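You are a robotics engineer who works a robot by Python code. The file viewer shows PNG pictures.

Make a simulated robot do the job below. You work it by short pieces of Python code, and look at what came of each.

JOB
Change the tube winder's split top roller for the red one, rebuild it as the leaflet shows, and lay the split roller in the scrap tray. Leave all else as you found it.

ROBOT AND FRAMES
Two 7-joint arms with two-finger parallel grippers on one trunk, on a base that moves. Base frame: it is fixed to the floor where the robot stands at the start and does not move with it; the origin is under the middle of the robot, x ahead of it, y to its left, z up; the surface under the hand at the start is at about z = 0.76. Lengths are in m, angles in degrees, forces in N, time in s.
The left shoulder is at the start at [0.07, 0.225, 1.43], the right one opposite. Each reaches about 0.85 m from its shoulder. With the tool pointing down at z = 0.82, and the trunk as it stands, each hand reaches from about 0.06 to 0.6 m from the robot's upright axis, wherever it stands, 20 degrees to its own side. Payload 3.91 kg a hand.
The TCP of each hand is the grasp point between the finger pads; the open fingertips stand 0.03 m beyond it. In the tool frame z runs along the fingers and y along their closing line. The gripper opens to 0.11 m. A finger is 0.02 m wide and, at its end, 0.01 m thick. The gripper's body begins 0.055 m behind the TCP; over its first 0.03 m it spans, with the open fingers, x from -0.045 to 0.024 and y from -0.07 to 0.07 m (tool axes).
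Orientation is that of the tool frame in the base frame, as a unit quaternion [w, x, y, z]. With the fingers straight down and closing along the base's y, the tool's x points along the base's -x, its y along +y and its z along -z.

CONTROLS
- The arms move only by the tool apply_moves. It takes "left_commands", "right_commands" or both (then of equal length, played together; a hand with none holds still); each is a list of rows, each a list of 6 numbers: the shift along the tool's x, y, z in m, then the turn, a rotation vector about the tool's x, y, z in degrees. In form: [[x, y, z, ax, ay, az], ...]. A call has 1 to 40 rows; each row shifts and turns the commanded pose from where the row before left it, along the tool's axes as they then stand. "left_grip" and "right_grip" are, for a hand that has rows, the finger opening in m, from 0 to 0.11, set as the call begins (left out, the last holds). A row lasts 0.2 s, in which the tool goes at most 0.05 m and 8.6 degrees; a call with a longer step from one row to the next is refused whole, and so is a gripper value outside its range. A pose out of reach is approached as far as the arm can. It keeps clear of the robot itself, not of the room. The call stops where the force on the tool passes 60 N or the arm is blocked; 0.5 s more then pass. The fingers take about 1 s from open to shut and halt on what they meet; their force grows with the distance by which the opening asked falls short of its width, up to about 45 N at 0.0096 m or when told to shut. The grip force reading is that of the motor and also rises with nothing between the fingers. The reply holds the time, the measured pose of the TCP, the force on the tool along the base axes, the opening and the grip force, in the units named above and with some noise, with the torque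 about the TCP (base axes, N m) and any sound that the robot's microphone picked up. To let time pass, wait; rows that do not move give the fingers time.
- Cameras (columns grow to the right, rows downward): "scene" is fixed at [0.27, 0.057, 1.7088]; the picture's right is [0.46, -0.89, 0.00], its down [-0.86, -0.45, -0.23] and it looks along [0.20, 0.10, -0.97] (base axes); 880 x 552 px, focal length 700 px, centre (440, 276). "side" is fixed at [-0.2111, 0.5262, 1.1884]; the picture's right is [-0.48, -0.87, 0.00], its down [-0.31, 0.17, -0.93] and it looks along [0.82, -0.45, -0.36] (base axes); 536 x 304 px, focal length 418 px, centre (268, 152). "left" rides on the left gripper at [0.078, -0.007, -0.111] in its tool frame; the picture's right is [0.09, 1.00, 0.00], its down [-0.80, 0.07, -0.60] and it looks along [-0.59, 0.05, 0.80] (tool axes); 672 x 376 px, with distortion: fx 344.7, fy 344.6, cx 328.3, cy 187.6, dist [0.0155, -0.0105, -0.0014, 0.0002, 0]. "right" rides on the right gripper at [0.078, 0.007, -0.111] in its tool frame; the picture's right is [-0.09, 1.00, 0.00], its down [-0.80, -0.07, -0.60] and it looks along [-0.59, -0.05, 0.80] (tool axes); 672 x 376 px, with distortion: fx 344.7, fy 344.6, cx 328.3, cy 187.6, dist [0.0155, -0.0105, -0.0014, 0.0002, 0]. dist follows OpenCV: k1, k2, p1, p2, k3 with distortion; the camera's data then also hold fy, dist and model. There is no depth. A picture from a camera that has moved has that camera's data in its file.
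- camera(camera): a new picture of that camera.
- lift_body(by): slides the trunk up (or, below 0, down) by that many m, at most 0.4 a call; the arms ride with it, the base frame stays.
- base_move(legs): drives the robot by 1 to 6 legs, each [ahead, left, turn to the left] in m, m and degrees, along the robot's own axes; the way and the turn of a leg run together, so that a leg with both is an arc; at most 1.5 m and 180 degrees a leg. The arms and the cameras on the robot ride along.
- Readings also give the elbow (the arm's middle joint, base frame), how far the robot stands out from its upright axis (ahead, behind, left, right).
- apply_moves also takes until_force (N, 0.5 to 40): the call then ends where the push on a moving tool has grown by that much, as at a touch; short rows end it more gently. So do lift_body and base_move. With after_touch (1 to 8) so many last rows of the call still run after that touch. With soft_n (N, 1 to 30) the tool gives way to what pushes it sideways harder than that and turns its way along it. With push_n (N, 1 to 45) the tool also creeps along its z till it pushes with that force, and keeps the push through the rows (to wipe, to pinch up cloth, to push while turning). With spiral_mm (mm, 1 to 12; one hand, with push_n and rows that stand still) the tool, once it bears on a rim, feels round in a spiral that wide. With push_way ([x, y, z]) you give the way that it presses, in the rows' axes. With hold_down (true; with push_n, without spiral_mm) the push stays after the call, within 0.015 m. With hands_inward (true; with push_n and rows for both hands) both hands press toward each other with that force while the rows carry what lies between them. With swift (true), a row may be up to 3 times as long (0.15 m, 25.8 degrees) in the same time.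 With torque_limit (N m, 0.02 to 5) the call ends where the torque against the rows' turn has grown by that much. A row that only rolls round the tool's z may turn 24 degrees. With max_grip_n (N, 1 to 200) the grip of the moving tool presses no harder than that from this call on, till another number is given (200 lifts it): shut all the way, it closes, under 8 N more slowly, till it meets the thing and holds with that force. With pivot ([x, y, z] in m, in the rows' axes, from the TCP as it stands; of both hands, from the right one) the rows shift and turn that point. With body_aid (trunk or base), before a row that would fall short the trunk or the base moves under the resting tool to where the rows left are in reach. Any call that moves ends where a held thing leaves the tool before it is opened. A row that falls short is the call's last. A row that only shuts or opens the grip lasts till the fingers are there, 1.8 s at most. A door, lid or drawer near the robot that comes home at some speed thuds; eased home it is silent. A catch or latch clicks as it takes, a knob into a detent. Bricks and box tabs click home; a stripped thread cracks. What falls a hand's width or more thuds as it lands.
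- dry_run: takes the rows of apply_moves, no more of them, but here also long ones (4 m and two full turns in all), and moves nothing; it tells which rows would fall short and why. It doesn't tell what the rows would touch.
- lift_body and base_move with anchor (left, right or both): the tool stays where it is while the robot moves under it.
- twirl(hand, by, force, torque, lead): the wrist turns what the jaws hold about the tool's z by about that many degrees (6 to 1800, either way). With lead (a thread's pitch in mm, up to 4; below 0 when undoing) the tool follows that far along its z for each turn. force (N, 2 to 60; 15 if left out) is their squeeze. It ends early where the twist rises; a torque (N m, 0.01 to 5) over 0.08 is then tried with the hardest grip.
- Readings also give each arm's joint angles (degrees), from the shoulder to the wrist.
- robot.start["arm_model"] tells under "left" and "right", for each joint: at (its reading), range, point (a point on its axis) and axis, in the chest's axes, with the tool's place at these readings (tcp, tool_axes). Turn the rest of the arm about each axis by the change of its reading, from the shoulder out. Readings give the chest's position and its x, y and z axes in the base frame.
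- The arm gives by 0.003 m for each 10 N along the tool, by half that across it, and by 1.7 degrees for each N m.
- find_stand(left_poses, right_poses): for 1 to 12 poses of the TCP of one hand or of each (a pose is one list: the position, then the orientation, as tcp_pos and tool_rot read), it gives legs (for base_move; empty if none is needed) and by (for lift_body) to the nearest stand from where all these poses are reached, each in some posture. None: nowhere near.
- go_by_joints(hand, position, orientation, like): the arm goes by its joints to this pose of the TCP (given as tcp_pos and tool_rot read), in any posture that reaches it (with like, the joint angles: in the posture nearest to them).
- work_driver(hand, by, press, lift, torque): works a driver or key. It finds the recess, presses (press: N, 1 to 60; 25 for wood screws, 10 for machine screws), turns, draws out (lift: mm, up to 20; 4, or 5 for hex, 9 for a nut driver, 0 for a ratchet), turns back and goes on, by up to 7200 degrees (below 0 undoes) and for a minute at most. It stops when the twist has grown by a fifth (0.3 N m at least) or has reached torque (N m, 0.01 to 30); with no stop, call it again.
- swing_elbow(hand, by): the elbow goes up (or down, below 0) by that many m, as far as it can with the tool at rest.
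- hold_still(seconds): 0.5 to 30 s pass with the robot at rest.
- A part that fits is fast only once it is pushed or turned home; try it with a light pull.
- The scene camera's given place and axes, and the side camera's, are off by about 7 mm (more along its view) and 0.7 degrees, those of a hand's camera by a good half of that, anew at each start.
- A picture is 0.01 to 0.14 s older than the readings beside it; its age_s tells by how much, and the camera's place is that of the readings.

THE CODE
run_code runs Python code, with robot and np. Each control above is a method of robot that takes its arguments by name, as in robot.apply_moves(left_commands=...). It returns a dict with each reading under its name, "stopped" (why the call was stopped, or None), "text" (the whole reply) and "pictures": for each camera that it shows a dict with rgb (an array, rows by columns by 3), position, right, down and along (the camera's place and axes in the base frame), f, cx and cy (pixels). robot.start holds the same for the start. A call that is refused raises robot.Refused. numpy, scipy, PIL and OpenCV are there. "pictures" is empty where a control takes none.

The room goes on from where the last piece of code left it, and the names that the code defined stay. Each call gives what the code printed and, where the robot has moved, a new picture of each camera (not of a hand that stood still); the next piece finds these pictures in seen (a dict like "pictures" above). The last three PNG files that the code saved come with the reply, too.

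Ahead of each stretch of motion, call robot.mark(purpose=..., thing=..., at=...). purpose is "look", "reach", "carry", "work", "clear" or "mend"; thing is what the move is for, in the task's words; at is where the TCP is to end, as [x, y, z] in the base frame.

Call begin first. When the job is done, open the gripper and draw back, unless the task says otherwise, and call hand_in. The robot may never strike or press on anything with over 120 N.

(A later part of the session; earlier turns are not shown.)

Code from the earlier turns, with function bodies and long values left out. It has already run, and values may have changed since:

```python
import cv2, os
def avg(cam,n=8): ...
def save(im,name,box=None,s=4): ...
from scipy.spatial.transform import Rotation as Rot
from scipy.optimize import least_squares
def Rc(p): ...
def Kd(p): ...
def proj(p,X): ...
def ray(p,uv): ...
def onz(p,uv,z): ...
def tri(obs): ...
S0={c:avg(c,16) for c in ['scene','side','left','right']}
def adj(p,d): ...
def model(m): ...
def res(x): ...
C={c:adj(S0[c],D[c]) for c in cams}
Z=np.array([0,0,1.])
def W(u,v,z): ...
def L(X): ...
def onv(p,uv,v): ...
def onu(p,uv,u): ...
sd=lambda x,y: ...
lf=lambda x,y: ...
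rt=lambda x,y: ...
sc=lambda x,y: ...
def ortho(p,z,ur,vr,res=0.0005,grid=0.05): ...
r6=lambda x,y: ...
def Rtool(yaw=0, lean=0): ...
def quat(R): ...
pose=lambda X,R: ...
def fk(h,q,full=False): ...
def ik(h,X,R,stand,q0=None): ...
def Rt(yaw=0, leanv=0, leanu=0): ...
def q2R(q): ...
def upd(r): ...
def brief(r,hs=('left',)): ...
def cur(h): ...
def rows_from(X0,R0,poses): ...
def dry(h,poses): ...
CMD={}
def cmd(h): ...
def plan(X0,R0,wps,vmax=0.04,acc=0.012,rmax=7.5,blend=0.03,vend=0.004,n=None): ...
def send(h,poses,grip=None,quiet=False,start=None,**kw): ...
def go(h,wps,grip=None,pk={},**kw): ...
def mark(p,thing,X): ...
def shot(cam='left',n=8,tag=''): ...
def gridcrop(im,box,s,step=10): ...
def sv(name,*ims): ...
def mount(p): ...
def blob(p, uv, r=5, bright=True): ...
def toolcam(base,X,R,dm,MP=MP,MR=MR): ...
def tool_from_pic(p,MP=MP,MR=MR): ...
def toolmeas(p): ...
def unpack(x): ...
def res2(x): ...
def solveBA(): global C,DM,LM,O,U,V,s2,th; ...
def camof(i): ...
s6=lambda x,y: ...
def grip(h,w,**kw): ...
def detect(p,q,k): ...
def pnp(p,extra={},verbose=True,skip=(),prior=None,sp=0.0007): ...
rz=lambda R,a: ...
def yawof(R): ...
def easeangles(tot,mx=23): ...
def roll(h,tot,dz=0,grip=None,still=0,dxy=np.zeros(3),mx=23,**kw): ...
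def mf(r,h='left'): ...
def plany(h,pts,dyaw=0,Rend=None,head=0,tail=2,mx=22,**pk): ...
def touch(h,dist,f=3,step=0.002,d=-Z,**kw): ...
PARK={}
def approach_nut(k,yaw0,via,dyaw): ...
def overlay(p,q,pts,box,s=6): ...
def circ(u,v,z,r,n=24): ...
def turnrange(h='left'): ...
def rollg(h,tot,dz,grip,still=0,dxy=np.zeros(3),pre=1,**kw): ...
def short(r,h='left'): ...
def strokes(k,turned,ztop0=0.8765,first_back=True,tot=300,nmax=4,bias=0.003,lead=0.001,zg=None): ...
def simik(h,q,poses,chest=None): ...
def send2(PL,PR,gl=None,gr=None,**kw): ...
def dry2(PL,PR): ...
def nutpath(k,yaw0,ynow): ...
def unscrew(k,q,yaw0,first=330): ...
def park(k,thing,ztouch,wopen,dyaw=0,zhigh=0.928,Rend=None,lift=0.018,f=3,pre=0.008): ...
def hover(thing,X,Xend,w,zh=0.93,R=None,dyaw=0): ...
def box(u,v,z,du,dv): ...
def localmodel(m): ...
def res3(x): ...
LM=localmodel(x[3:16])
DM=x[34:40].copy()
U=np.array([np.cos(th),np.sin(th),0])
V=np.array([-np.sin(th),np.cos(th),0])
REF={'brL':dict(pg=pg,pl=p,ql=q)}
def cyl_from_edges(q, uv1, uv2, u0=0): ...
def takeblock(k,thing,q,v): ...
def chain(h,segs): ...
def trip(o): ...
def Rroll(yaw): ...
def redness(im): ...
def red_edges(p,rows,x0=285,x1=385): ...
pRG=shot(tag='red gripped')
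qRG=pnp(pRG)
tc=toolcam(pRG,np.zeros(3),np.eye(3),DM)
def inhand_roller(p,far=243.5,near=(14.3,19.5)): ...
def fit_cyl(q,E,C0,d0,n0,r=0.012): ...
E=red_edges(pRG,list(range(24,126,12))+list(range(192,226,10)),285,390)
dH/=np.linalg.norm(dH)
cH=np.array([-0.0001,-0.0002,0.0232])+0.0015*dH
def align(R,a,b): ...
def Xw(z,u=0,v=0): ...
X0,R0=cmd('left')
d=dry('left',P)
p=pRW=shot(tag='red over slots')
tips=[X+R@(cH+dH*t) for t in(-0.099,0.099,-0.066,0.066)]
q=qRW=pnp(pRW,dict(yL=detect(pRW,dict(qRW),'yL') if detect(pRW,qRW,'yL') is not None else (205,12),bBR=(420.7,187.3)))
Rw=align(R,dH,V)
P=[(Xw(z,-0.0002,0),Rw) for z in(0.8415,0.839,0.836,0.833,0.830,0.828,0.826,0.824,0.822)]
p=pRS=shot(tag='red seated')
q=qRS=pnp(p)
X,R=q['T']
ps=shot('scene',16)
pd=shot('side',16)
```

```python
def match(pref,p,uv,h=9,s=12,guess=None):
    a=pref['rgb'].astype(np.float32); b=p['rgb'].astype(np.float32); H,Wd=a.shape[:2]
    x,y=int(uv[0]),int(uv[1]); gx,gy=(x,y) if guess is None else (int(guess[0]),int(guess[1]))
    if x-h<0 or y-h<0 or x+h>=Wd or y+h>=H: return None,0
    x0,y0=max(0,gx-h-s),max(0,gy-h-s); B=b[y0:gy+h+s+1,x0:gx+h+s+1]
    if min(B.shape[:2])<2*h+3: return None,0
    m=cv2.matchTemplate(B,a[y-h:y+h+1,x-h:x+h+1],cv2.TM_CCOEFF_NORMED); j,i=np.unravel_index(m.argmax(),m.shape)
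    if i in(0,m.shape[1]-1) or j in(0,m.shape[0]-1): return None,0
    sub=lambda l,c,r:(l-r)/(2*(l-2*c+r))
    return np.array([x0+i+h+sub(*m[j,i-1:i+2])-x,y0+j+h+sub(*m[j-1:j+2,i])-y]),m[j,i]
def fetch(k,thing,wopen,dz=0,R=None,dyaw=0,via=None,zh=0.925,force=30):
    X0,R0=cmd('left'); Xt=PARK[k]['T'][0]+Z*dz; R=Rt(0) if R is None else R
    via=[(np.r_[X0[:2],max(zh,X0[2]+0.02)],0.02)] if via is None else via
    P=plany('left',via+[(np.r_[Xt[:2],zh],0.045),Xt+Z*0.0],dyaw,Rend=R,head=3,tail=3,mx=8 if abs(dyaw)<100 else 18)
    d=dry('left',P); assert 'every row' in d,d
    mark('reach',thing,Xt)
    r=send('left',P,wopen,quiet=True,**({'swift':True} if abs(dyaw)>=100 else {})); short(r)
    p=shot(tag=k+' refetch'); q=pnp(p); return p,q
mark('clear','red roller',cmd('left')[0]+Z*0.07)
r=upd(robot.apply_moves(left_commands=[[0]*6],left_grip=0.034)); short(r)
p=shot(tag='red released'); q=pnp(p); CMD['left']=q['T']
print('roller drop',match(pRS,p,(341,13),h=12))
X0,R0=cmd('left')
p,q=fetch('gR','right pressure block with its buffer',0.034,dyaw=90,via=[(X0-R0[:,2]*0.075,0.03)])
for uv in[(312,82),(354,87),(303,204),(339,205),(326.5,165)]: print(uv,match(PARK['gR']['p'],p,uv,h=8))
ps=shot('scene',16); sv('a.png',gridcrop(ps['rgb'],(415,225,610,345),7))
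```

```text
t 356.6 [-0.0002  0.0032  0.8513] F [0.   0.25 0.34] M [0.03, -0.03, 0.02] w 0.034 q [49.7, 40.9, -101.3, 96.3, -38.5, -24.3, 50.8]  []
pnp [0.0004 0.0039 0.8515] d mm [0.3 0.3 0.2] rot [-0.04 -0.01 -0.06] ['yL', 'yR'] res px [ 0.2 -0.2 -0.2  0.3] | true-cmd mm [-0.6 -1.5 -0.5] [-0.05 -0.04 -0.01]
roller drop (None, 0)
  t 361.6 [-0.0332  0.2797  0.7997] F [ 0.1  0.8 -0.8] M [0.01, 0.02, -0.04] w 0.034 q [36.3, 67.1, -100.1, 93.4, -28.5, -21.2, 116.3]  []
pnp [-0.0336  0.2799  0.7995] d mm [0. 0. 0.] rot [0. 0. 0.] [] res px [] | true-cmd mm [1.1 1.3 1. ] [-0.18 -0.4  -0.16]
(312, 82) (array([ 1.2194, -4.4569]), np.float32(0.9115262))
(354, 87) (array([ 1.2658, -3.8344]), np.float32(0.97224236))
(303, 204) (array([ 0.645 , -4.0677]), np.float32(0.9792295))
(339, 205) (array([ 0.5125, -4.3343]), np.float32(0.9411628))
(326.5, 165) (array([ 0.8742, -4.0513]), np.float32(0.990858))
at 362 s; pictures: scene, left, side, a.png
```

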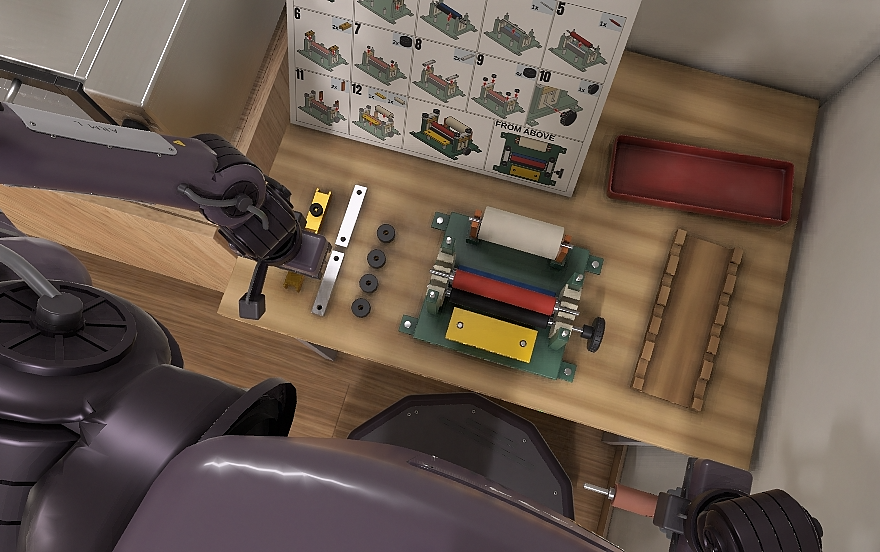

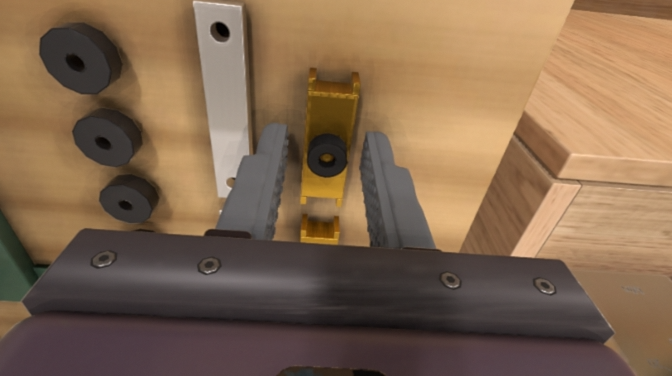

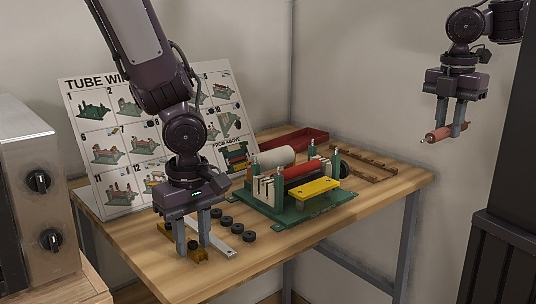

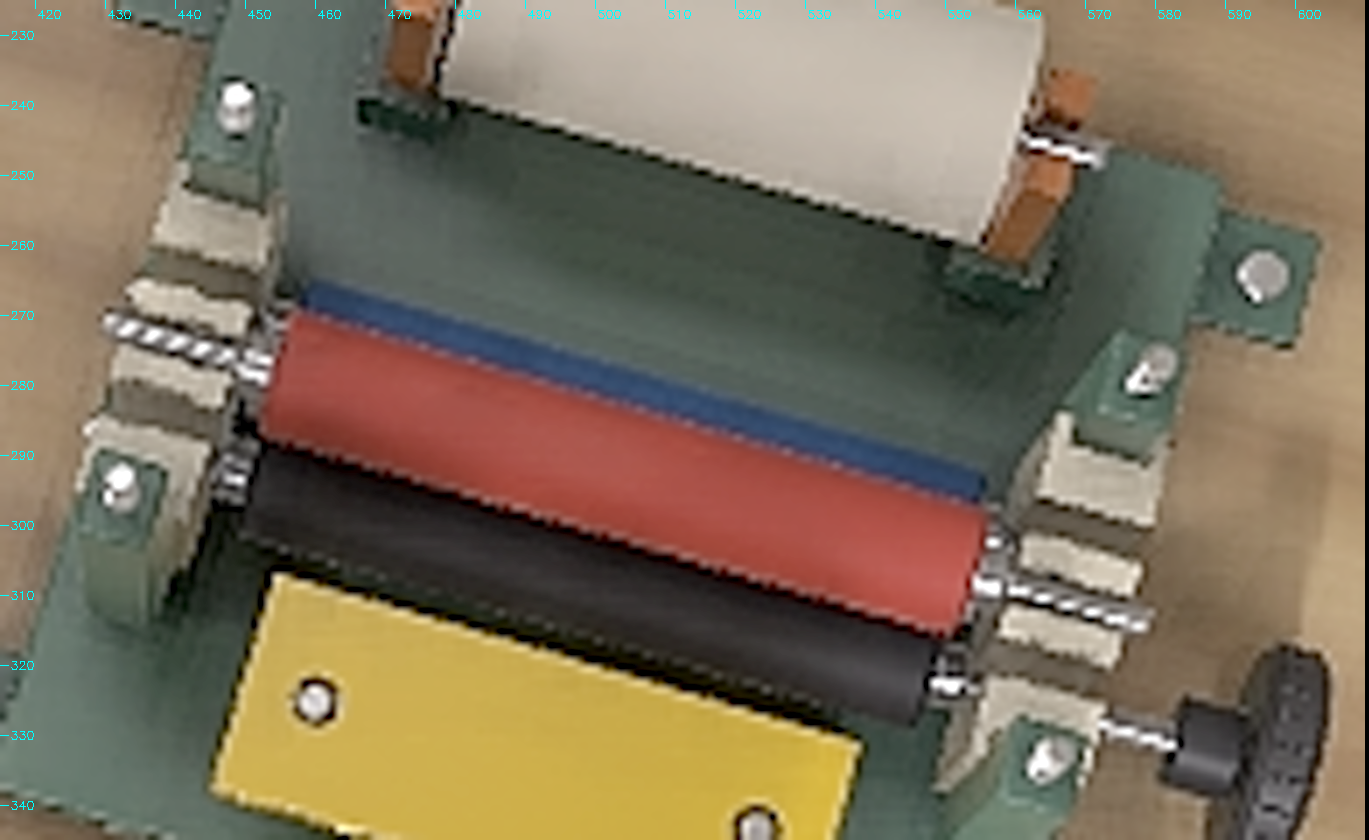

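```python
def inhand(pref,p,uvs,zt,prior_z=0.0,sz=0.0008,h=8):
    """shift (tool axes) and yaw of the held part against the reference picture; features at tool depth zt"""
    P3=[];obs=[]
    for uv,z in zip(uvs,zt):
        dlt,c=match(pref,p,uv,h=h)
        if dlt is None or c<0.75: continue
        P3.append(onz(tc,[uv],z)[0]); obs.append(np.array(uv)+dlt)
    P3=np.array(P3);obs=np.array(obs)
    def f(x):
        Q=P3@Rot.from_rotvec([0,0,x[3]]).as_matrix().T+x[:3]
        return np.r_[((proj(tc,Q)-obs)/0.3).ravel(),(x[2]-prior_z)/sz]
    s=least_squares(f,np.zeros(4),x_scale=0.001,loss='soft_l1'); x=s.x
    print('in hand mm',(x[:3]*1e3).round(2),'yaw',np.degrees(x[3]).round(2),'n',len(P3),'res',(s.fun[:-1]*0.3).round(1))
    return x
def relpnp(p,pref,qref,pts,h=9):
    X,R=toolmeas(p); q0=toolcam(p,X,R,DM); P3=[];obs=[];cs=[]
    for P_ in pts:
        uv=proj(qref,P_)[0]; dlt,c=match(pref,p,uv,h=h,s=8,guess=proj(q0,P_)[0])
        cs.append(round(float(c),2))
        if dlt is None or c<0.85: continue
        P3.append(P_);obs.append(uv+dlt)
    obs=np.array(obs)
    def f(d):
        q=toolcam(p,X+d[:3],Rot.from_rotvec(d[3:]).as_matrix()@R,DM)
        return np.r_[((proj(q,P3)-obs)/0.3).ravel(),d[:3]/0.0008,d[3:]/np.radians(0.12)]
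    s=least_squares(f,np.zeros(6),x_scale=0.01,loss='soft_l1',f_scale=1.5); d=s.x
    X2,R2=X+d[:3],Rot.from_rotvec(d[3:]).as_matrix()@R; q=toolcam(p,X2,R2,DM); q['T']=(X2,R2)
    print('rel',L(X2),'d',((L(X2)-L(X))*1e3).round(1),'corr',cs,'res',(s.fun[:-6]*0.3).round(1))
    return q
def close_at(k,dX,force=30):
    X0,R0=cmd('left')
    if np.linalg.norm(dX)>0.0006: r=send('left',[(X0+dX,R0)],quiet=True)
    r=upd(robot.apply_moves(left_commands=[[0]*6],left_grip=0.0,max_grip_n=force)); short(r)
    return shot(tag=k+' regripped')
CMD['left']=q['T']
pg=close_at('gR',-0.0011*U-0.0002*V-0.0011*Z)
BLK=[(310,82),(353,87),(302,204),(338,206),(324.7,165)]; BLZ=[0.0238]*4+[0.016]
xh=inhand(PARK['gR']['p0'],pg,BLK,BLZ); xh0=inhand(REF['gR']['pl'],PARK['gR']['p0'],BLK,BLZ); xh1=inhand(REF['gR']['pg'],REF['gR']['pl'],BLK[2:],BLZ[2:]);xh2=inhand(REF['gR']['pl'],pg,BLK,BLZ)
```

```text
t 363.1 [-0.0334  0.2791  0.7971] F [-0.1   0.12  0.44] M [0.03, -0.03, 0.03] w 0.0206 q [36.1, 66.9, -100.0, 93.1, -28.5, -21.0, 116.3]  []
in hand mm [-0.21  0.03  0.49] yaw 0.02 n 5 res [-0.1 -0.2  0.   0.1  0.   0.3 -0.1 -0.2  0.1 -0. ]
in hand mm [ 12.66  -1.26 -20.19] yaw -4.73 n 2 res [-0.1 -0.7  0.1  0.3]
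in hand mm [0.09 0.4  0.  ] yaw -0.0 n 1 res [-0.  0.]
in hand mm [ 0.1  -0.32  0.  ] yaw 0.0 n 1 res [-0.  0.]
at 363 s; pictures: scene, left, side
```

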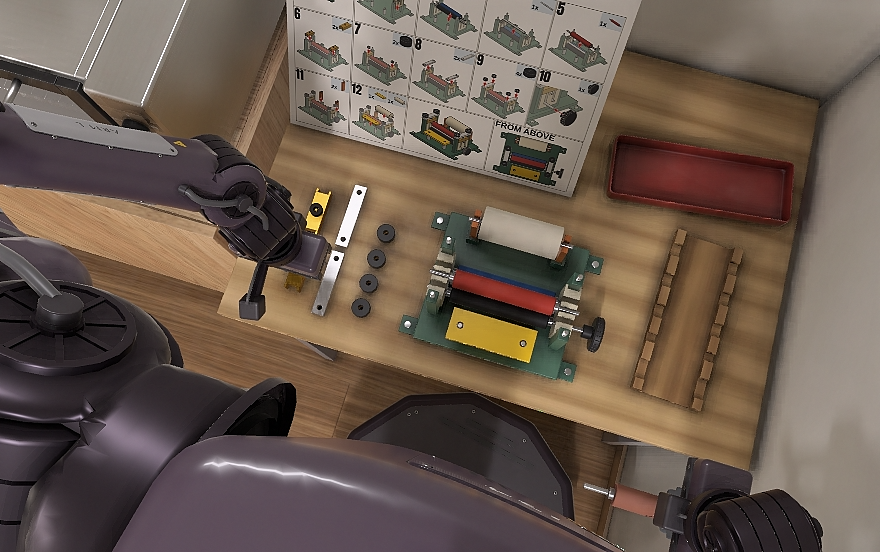

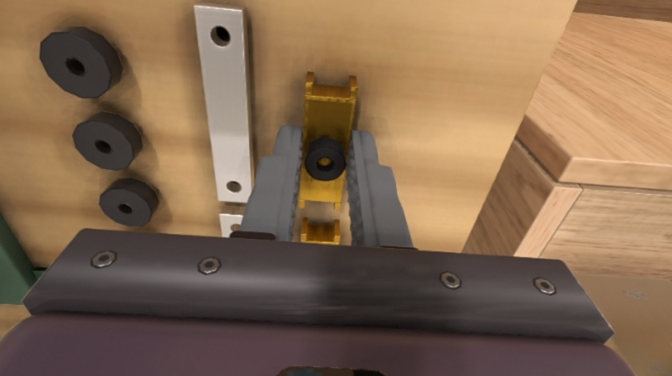

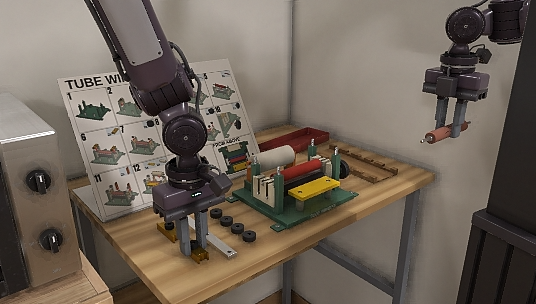

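```python
def bring(thing,Xh,Xend,zh=0.926,R=None,dyaw=0,blend=0.012):
    X0,R0=cmd('left'); R=Rt(0) if R is None else R
    P=plany('left',[(np.r_[X0[:2],zh],0.05),(np.r_[Xh[:2],zh],blend),Xh],dyaw,Rend=R,head=3,tail=2,mx=8 if abs(dyaw)<100 else 18,vmax=0.036,acc=0.011)
    d=dry('left',P); assert 'every row' in d,d
    mark('carry',thing,Xend)
    r=send('left',P,quiet=True,**({'swift':True} if abs(dyaw)>=100 else {})); short(r)
    return shot(tag=thing+' over seat')
def PTS(s): return [W(-0.0361,s*0.084,0.862),W(-0.0361,-s*0.084,0.855),W(0.0361,-s*0.084,0.86),W(*LM['yL']),W(*LM['yR']),W(*LM['cBL']),W(*LM['cBR']),W(*LM['bBL']),W(*LM['bBR']),W(0.085,0.057,0.845),W(0.085,-0.057,0.845),W(-0.013,-0.13,0.80)]
Tl=REF['gR']['ql']['T']
p=pS=bring('right pressure block with its buffer',Tl[0]+Z*0.001,REF['gR']['qg']['T'][0],zh=0.93,blend=0.015)
q=relpnp(p,REF['gR']['pl'],REF['gR']['ql'],PTS(-1)); print('ref lifted',L(Tl[0]),'ref gripped',L(REF['gR']['qg']['T'][0]),np.degrees(Rot.from_matrix(q['T'][1]@Tl[1].T).as_rotvec()))
pnp(p)
sv('a.png',gridcrop(p['rgb'],(285,25,375,220),6),gridcrop(REF['gR']['pl']['rgb'],(285,25,375,220),6))
```

```text
t 368.2 [ 0.0016 -0.0836  0.8963] F [ 0.  -0.1 -1.1] M [-0.02, -0.02, -0.02] w 0.0205 q [52.7, 16.2, -91.9, 84.9, -72.7, -34.2, 164.8]  []
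rel [ 0.0009 -0.0833  0.8972] d [-0.5 -0.1 -0.5] corr [0.97, 0.0, 0.98, 0.98, 0.0, 0.98, 1.0, 0.97, 0.89, 0.99, 0.98, 0.97] res [-0.1 -0.5 -0.6 -0.   0.2 -0.1  0.  -0.1  0.  -0.3 -0.  -0.4  0.9  0.5
 -1.   1.   1.1  0.3 -0.   0.6]
ref lifted [ 0.0003 -0.0832  0.8986] ref gripped [ 0.0001 -0.0837  0.8708] [-0.216  -0.0491 -0.156 ]
pnp [ 0.0008 -0.0836  0.8974] d mm [-0.6 -0.4 -0.3] rot [-0.04  0.01  0.05] ['yL'] res px [-0.1 -0.1] | true-cmd mm [ 0.4 -0.4 -2.2] [ 0.03  0.14 -0.06]
at 368 s; pictures: scene, left, side, a.png
```

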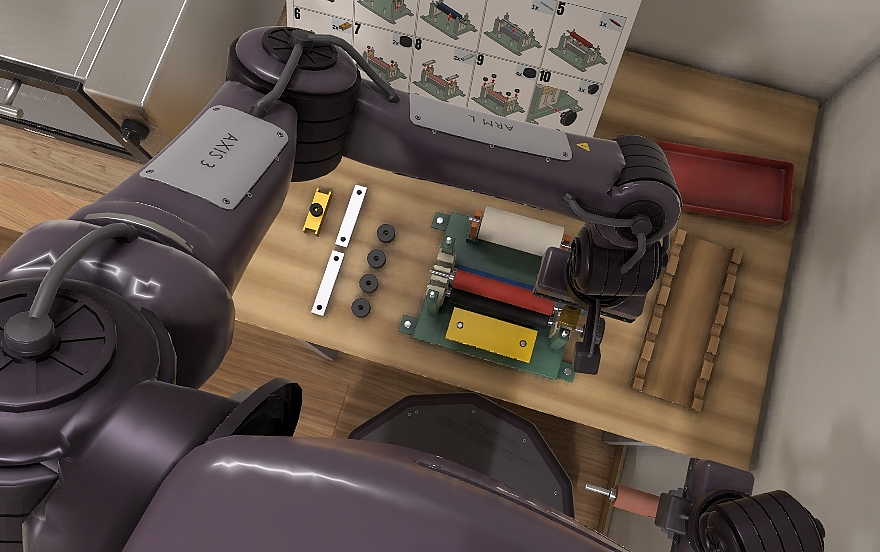

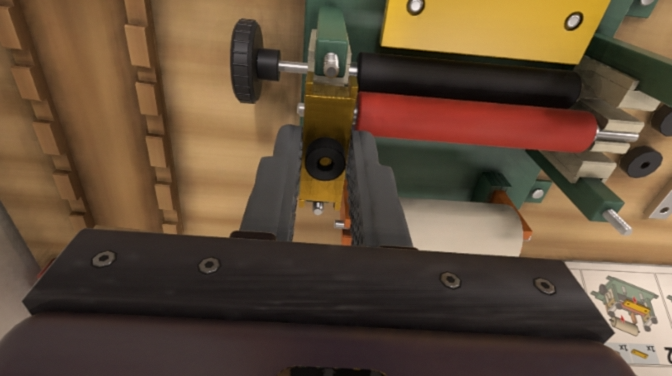

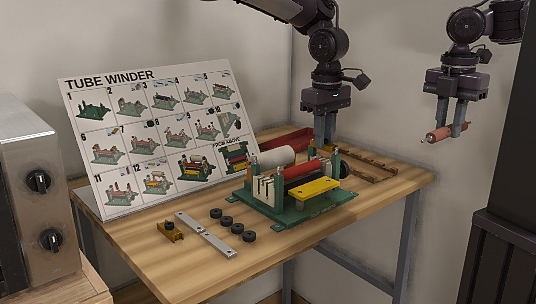

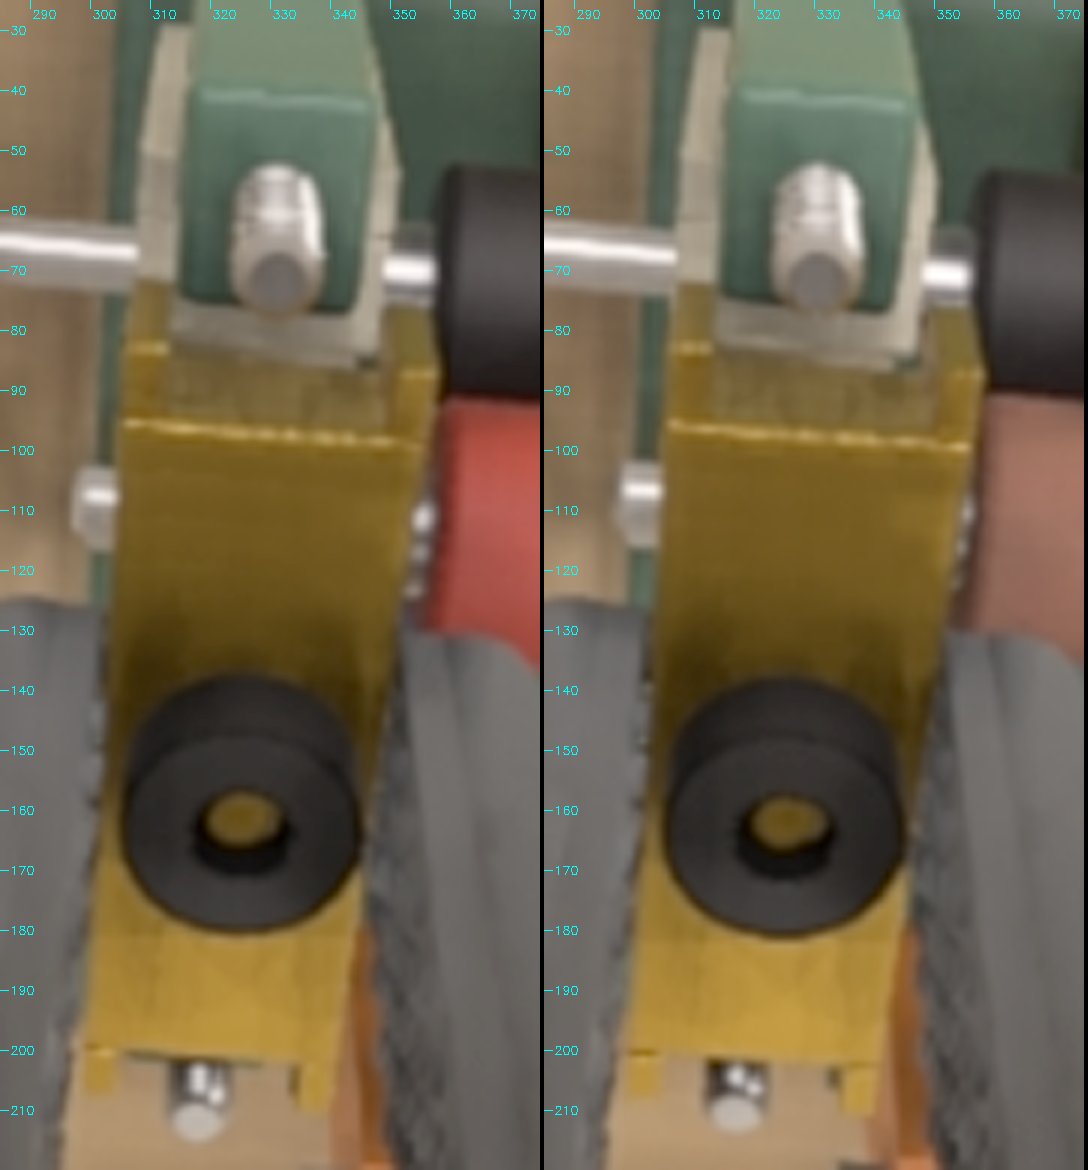

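```python
def lower(thing,q,Xseat,Rs,over=0.004,f=5,step=0.004):
    CMD['left']=q['T']; X0,R0=q['T']; z0=X0[2]; z1=Xseat[2]-over
    zs=[z0-0.001]+list(np.linspace(z0-0.001,z1,int(np.ceil((z0-0.001-z1)/step))+1)[1:])
    P=[(np.r_[Xseat[:2],z],Rs) for z in zs]
    mark('carry',thing,Xseat)
    r=send('left',P,until_force=f,quiet=True); short(r)
    if r['stopped']: CMD['left']=(np.r_[Xseat[:2],cur('left')[0][2]],Rs)
    p=shot(tag=thing+' lowered'); q=pnp(p); print('z above seat mm',round((q['T'][0][2]-Xseat[2])*1e3,1))
    return r,p,q
Tg=REF['gR']['qg']['T']
r,p,q=lower('right pressure block with its buffer',q,Tg[0]-0.0002*U-0.0001*V+0.0005*Z,Tg[1])
sv('a.png',gridcrop(p['rgb'],(285,40,375,245),5),gridcrop(REF['gR']['pg']['rgb'],(285,40,375,245),5))
```

```text
t 370.8 [-0.0008 -0.0844  0.872 ] F [ 0.8  0.1 -1.5] M [0.0, -0.05, -0.03] w 0.0205 q [50.6, 15.1, -93.3, 80.7, -68.1, -34.8, 160.6] stopped in row 9 (left hand): the force on the tool changed by as much as was asked; the commanded pose now lies on the row's line, as far along as the tool got []
pnp [-0.001  -0.0845  0.8711] d mm [-0.1  0.1 -0.9] rot [-0.06 -0.03 -0.  ] ['yL', 'yR'] res px [-0.2 -0.1  0.3  0. ] | true-cmd mm [-0.9 -0.7 -0.9] [-0.11 -0.   -0.23]
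z above seat mm -0.2
at 371 s; pictures: scene, left, side, a.png
```

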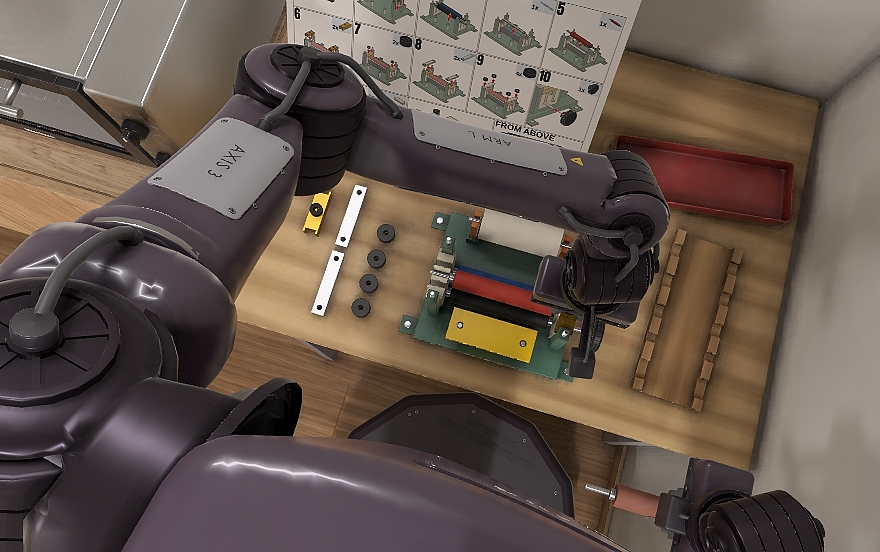

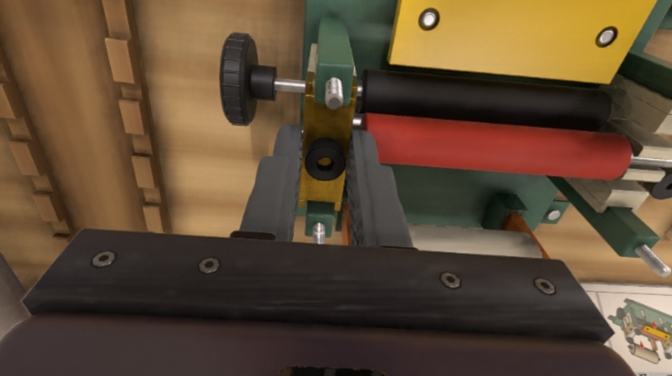

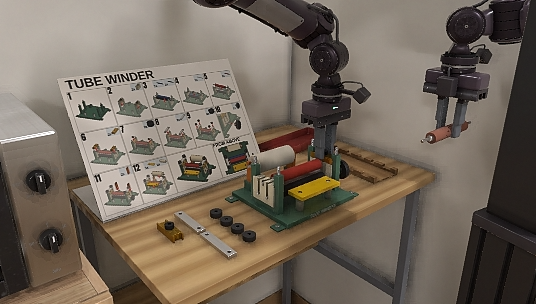

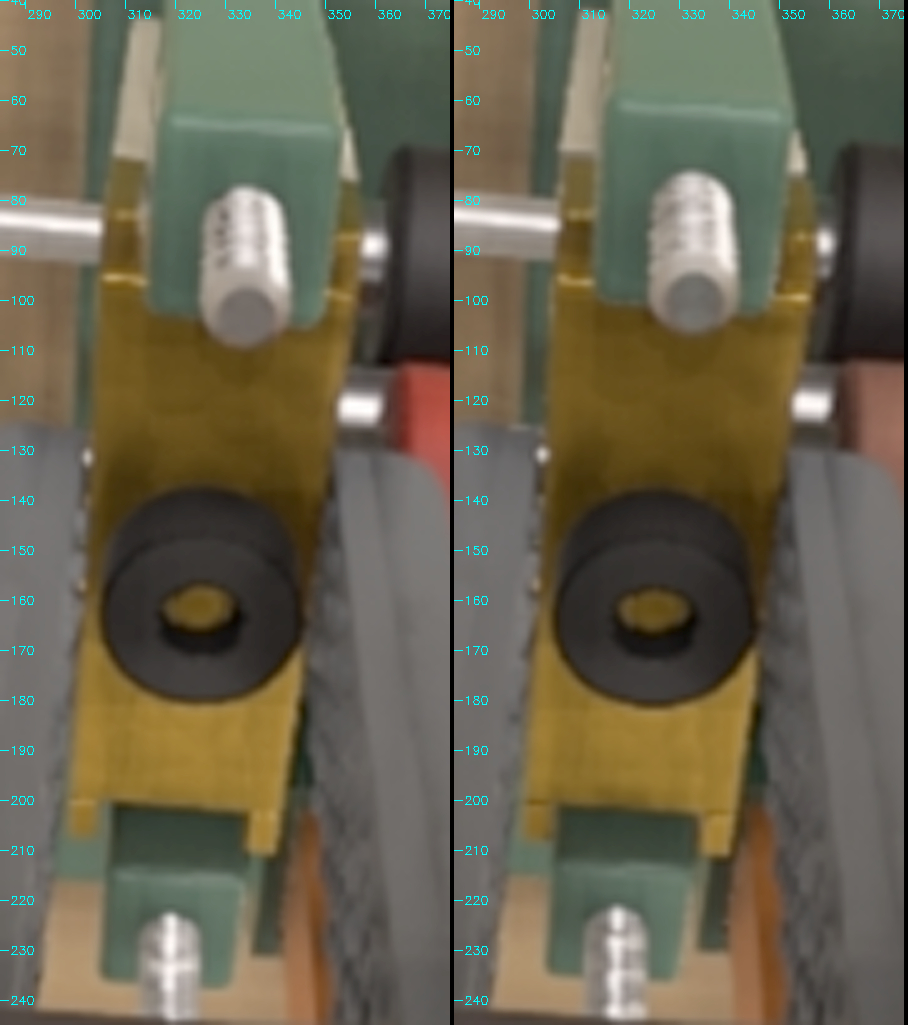

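```python
def release(thing,w):
    mark('clear',thing,cmd('left')[0]+Z*0.04)
    r=upd(robot.apply_moves(left_commands=[[0]*6],left_grip=w)); short(r)
    p=shot(tag=thing+' let go'); q=pnp(p); CMD['left']=(q['T'][0],q['T'][1]); return p,q
def regrip(k,p,q,uvs,zt,force=30):
    CMD['left']=q['T']
    x=inhand(PARK[k]['p'],p,uvs,zt,prior_z=q['T'][0][2]-PARK[k]['T'][0][2])
    x0=inhand(PARK[k]['p0'],PARK[k]['p'],uvs,zt,sz=0.0003)
    d=(x[:3]+x0[:3]); assert np.abs(d).max()<0.005
    pg=close_at(k,q['T'][1]@d,force)
    return pg,inhand(PARK[k]['p0'],pg,uvs,zt,sz=0.0005)
p,q=release('right pressure block with its buffer',0.031)
p,q=fetch('gL','left pressure block with its buffer',0.032,zh=0.922)
pg,xh=regrip('gL',p,q,BLK,BLZ)
Tl=REF['gL']['ql']['T']
p=pS=bring('left pressure block with its buffer',Tl[0]+Z*0.001,REF['gL']['qg']['T'][0],zh=0.93,blend=0.015)
REF['gL']['ql']=pnp(REF['gL']['pl'],dict(sFL=(333,71),sBL=(319.8,209.8)))
REF['gL']['qg']=pnp(REF['gL']['pg'],dict(sFL=(333.2,100.6)))
q=relpnp(p,REF['gL']['pl'],REF['gL']['ql'],PTS(1)); Tl=REF['gL']['ql']['T']; print('ref lifted',L(Tl[0]),'ref gripped',L(REF['gL']['qg']['T'][0]),np.degrees(Rot.from_matrix(q['T'][1]@Tl[1].T).as_rotvec()))
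sv('a.png',gridcrop(p['rgb'],(285,25,375,220),6),gridcrop(REF['gL']['pl']['rgb'],(285,25,375,220),6))
```

```text
t 371.6 [-0.0011 -0.0844  0.8719] F [0.66 0.18 0.12] M [0.02, -0.04, 0.0] w 0.0305 q [50.6, 15.1, -93.3, 80.6, -68.1, -34.8, 160.6]  []
pnp [-0.0014 -0.0844  0.871 ] d mm [-0.2  0.1 -0.9] rot [-0.06 -0.03  0.  ] ['yL', 'yR'] res px [-0.2 -0.1  0.3  0. ] | true-cmd mm [-1.2 -0.6 -1. ] [-0.04  0.03 -0.24]
  t 376.5 [0.0502 0.2809 0.7981] F [ 0.  -0.3 -0.3] M [-0.02, 0.01, 0.01] w 0.0317 q [40.8, 60.1, -94.3, 80.3, -38.6, -14.6, 115.0]  []
pnp [0.0496 0.2811 0.7988] d mm [0. 0. 0.] rot [0. 0. 0.] [] res px [] | true-cmd mm [-0.2  0.2  0.3] [ 0.02  0.13 -0.  ]
in hand mm [-0.01  0.17  0.69] yaw -0.31 n 5 res [-0.  -0.5 -0.1  0.5 -0.1  0.   0.1  0.1  0.2 -0.1]
in hand mm [ 0.4   0.33 -0.09] yaw -0.12 n 5 res [-0.1  0.1  0.3  0.1  0.1  0.1 -0.  -0.3 -0.2 -0.1]
  t 378.1 [0.0488 0.2825 0.7987] F [-0.18 -0.19  0.17] M [0.03, -0.04, 0.03] w 0.0204 q [40.6, 60.3, -94.3, 80.4, -38.2, -14.6, 114.9]  []
in hand mm [-0.63  0.02  0.8 ] yaw 0.17 n 5 res [ 0.  -0.2 -0.  -0.   0.   0.1 -0.   0.1  0.   0.2]
  t 382.1 [0.0005 0.0841 0.9011] F [-0.1  1.4 -1.4] M [-0.01, -0.02, 0.04] w 0.0203 q [49.1, 47.8, -91.2, 105.8, -64.0, -34.0, 151.2]  []
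pnp [-0.      0.0839  0.899 ] d mm [-1.  -0.5 -0.6] rot [-0.03  0.   -0.01] ['bBR', 'sFL', 'sBL'] res px [-0.   0.1  0.1 -0.  -0.1 -0.2] | true-cmd mm [-0.4 -0.2 -1.5] [-0.21 -0.22 -0.25]
pnp [-0.0009  0.084   0.8709] d mm [-0.8 -0.2 -0.3] rot [ 0.   -0.01  0.  ] ['sFL'] res px [-0.  -0.1] | true-cmd mm [ -1.2  -0.  -29.5] [-0.15 -0.2  -0.15]
rel [0.     0.0833 0.8997] d [-0.3 -0.8 -1.2] corr [0.95, 0.0, 0.0, 0.0, 0.0, 0.98, 0.99, 0.98, 0.98, 0.99, 1.0, 0.0] res [ 0.  -0.2  0.5  0.3 -0.2  0.3 -0.1  0.2 -0.1  0.3  0.  -0.5 -0.2 -1. ]
ref lifted [-0.      0.0839  0.899 ] ref gripped [-0.0009  0.084   0.8709] [0.0434 0.1376 0.2914]
at 382 s; pictures: scene, left, side, a.png
```

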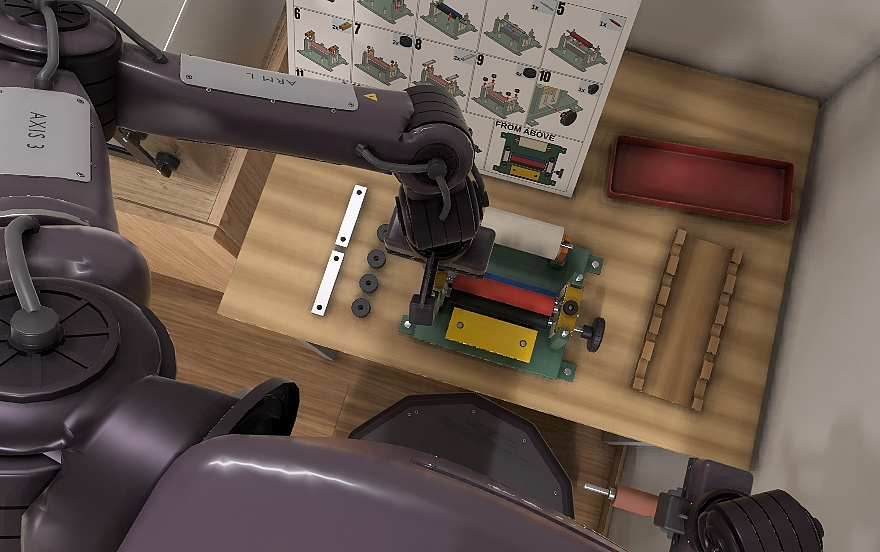

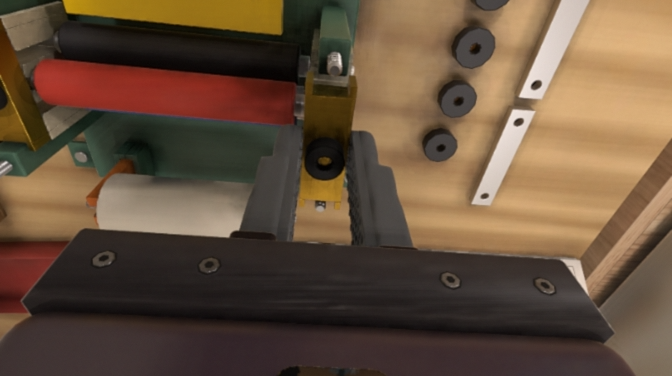

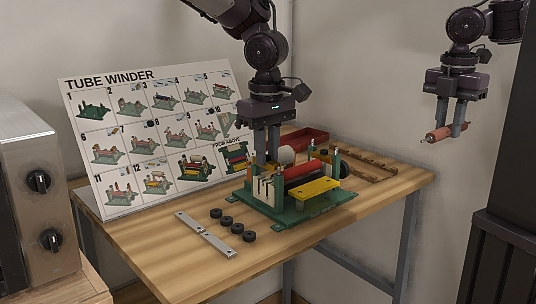

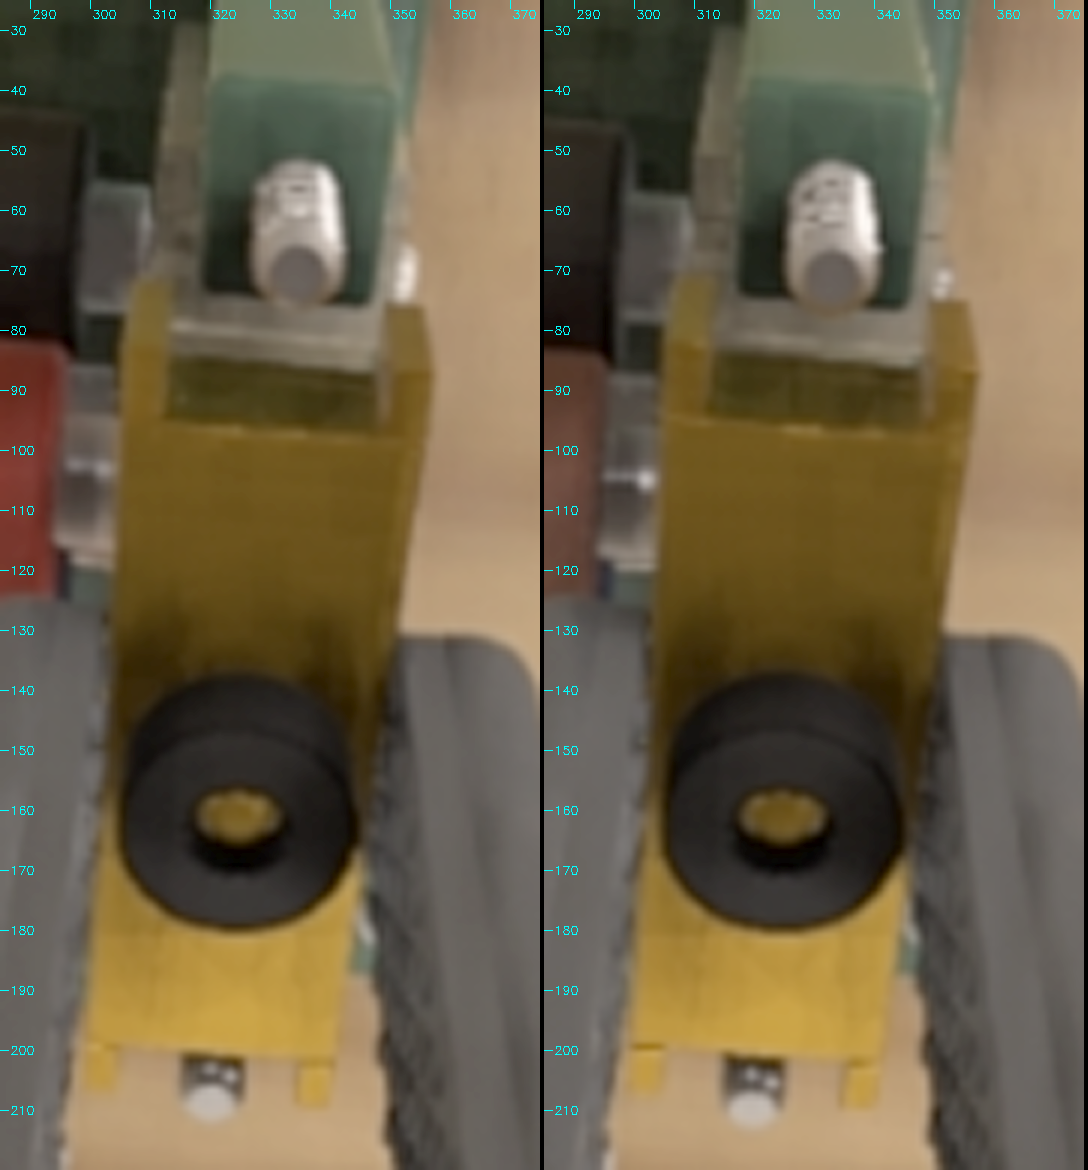

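```python
Tg=REF['gL']['qg']['T']
r,p,q=lower('left pressure block with its buffer',q,W(-0.0008,0.0839,0.8715),Rt(-0.05))
sv('a.png',gridcrop(p['rgb'],(285,40,375,245),5),gridcrop(REF['gL']['pg']['rgb'],(285,40,375,245),5))
```

```text
t 384.6 [-0.001   0.0852  0.8718] F [ 1.1  0.  -1.5] M [0.02, -0.03, 0.02] w 0.0203 q [46.5, 46.3, -92.2, 101.2, -58.9, -34.6, 146.6] stopped in row 9 (left hand): the force on the tool changed by as much as was asked; the commanded pose now lies on the row's line, as far along as the tool got []
pnp [-0.0013  0.0848  0.872 ] d mm [0. 0. 0.] rot [0. 0. 0.] [] res px [] | true-cmd mm [-0.5  0.9  0.2] [-0.17  0.07  0.18]
z above seat mm 0.5
at 385 s; pictures: scene, left, side, a.png
```

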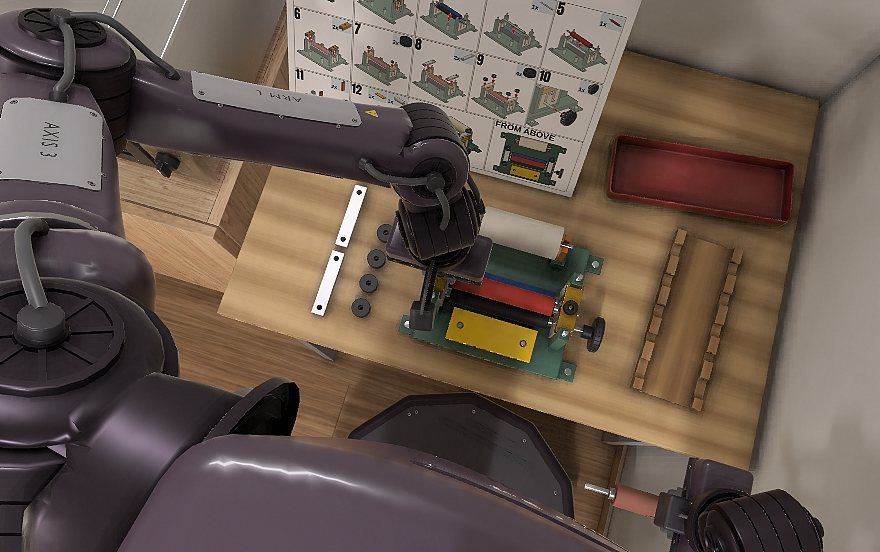

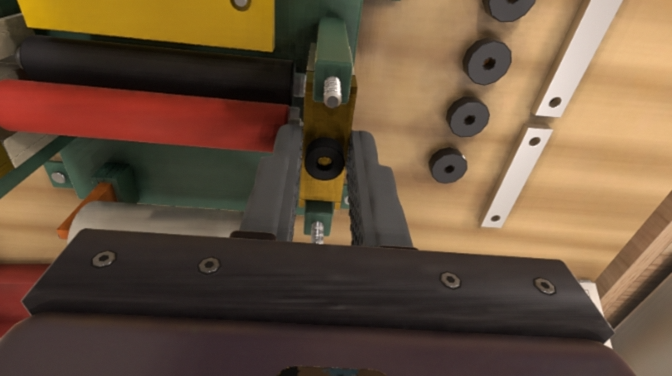

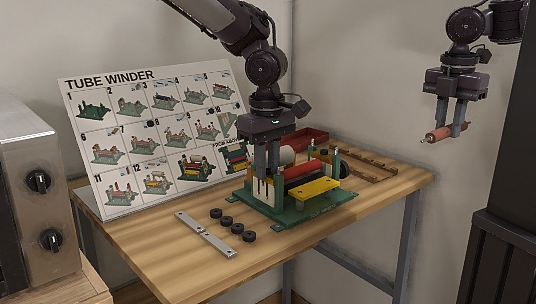

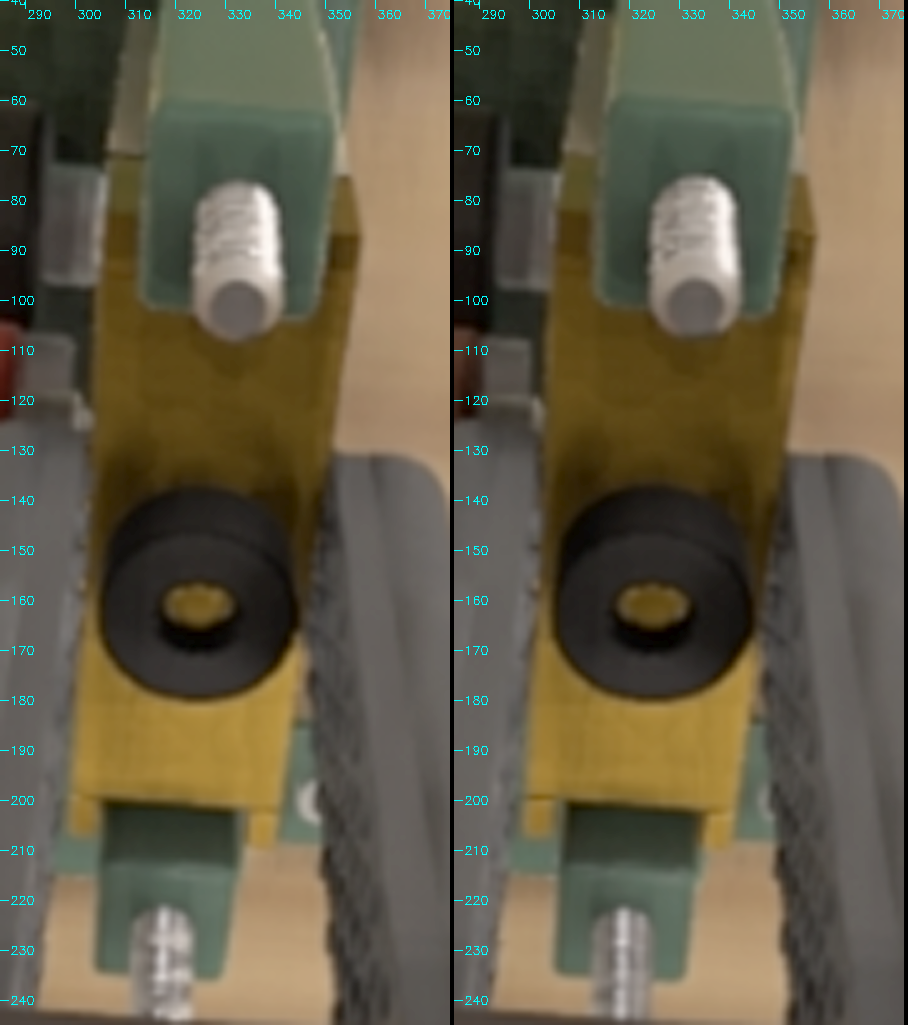

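```python
BRG=[(333.5,70),(319,212),(312.5,42),(359,46),(301.5,225),(334,226.5)]; BRZ=[0.024]*6
p,q=release('left pressure block with its buffer',0.031)
p,q=fetch('brR','right bridge',0.030,dz=0.003,zh=0.922)
sv('b.png',gridcrop(p['rgb'],(285,25,375,240),4),gridcrop(PARK['brR']['p']['rgb'],(285,25,375,240),4),gridcrop(PARK['brR']['p0']['rgb'],(285,25,375,240),4),gridcrop(REF['brR']['pl']['rgb'],(285,25,375,240),4))
CMD['left']=q['T']
x=inhand(PARK['brR']['p'],p,BRG,BRZ,prior_z=q['T'][0][2]-PARK['brR']['T'][0][2],h=11)
x0=inhand(PARK['brR']['p0'],PARK['brR']['p'],BRG,BRZ,sz=0.0003,h=11)
```

```text
t 385.6 [-0.0012  0.0852  0.8716] F [ 0.1   0.28 -0.16] M [0.0, -0.02, 0.0] w 0.0307 q [46.6, 45.8, -92.2, 100.8, -59.7, -34.7, 147.1]  []
pnp [-0.0016  0.0853  0.8719] d mm [0. 0. 0.] rot [0. 0. 0.] [] res px [] | true-cmd mm [-0.8  1.4  0.1] [0.38 0.27 0.3 ]
  t 389.1 [-0.0397  0.2337  0.7927] F [-0.6  0.6  0.5] M [0.01, -0.04, 0.0] w 0.0307 q [34.8, 62.3, -98.2, 94.8, -30.7, -26.6, 120.1]  []
pnp [-0.0408  0.2334  0.7933] d mm [-0.1  0.3 -0.3] rot [ 0.02  0.   -0.01] ['bFL'] res px [ 0. -0.] | true-cmd mm [ 1.9 -0.5 -0.8] [-0.07 -0.27 -0.05]
in hand mm [1.85 0.73 1.84] yaw -0.06 n 6 res [-0.1 -0.   0.1  0.   0.1 -0.1 -0.1  0.1 -0.  -0.  -0.   0. ]
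in hand mm [0.16 0.14 0.36] yaw -0.02 n 6 res [-0.1 -0.1 -0.   0.2 -0.1 -0.   0.2 -0.   0.1  0.1 -0.1 -0.1]
at 389 s; pictures: scene, left, side, b.png
```

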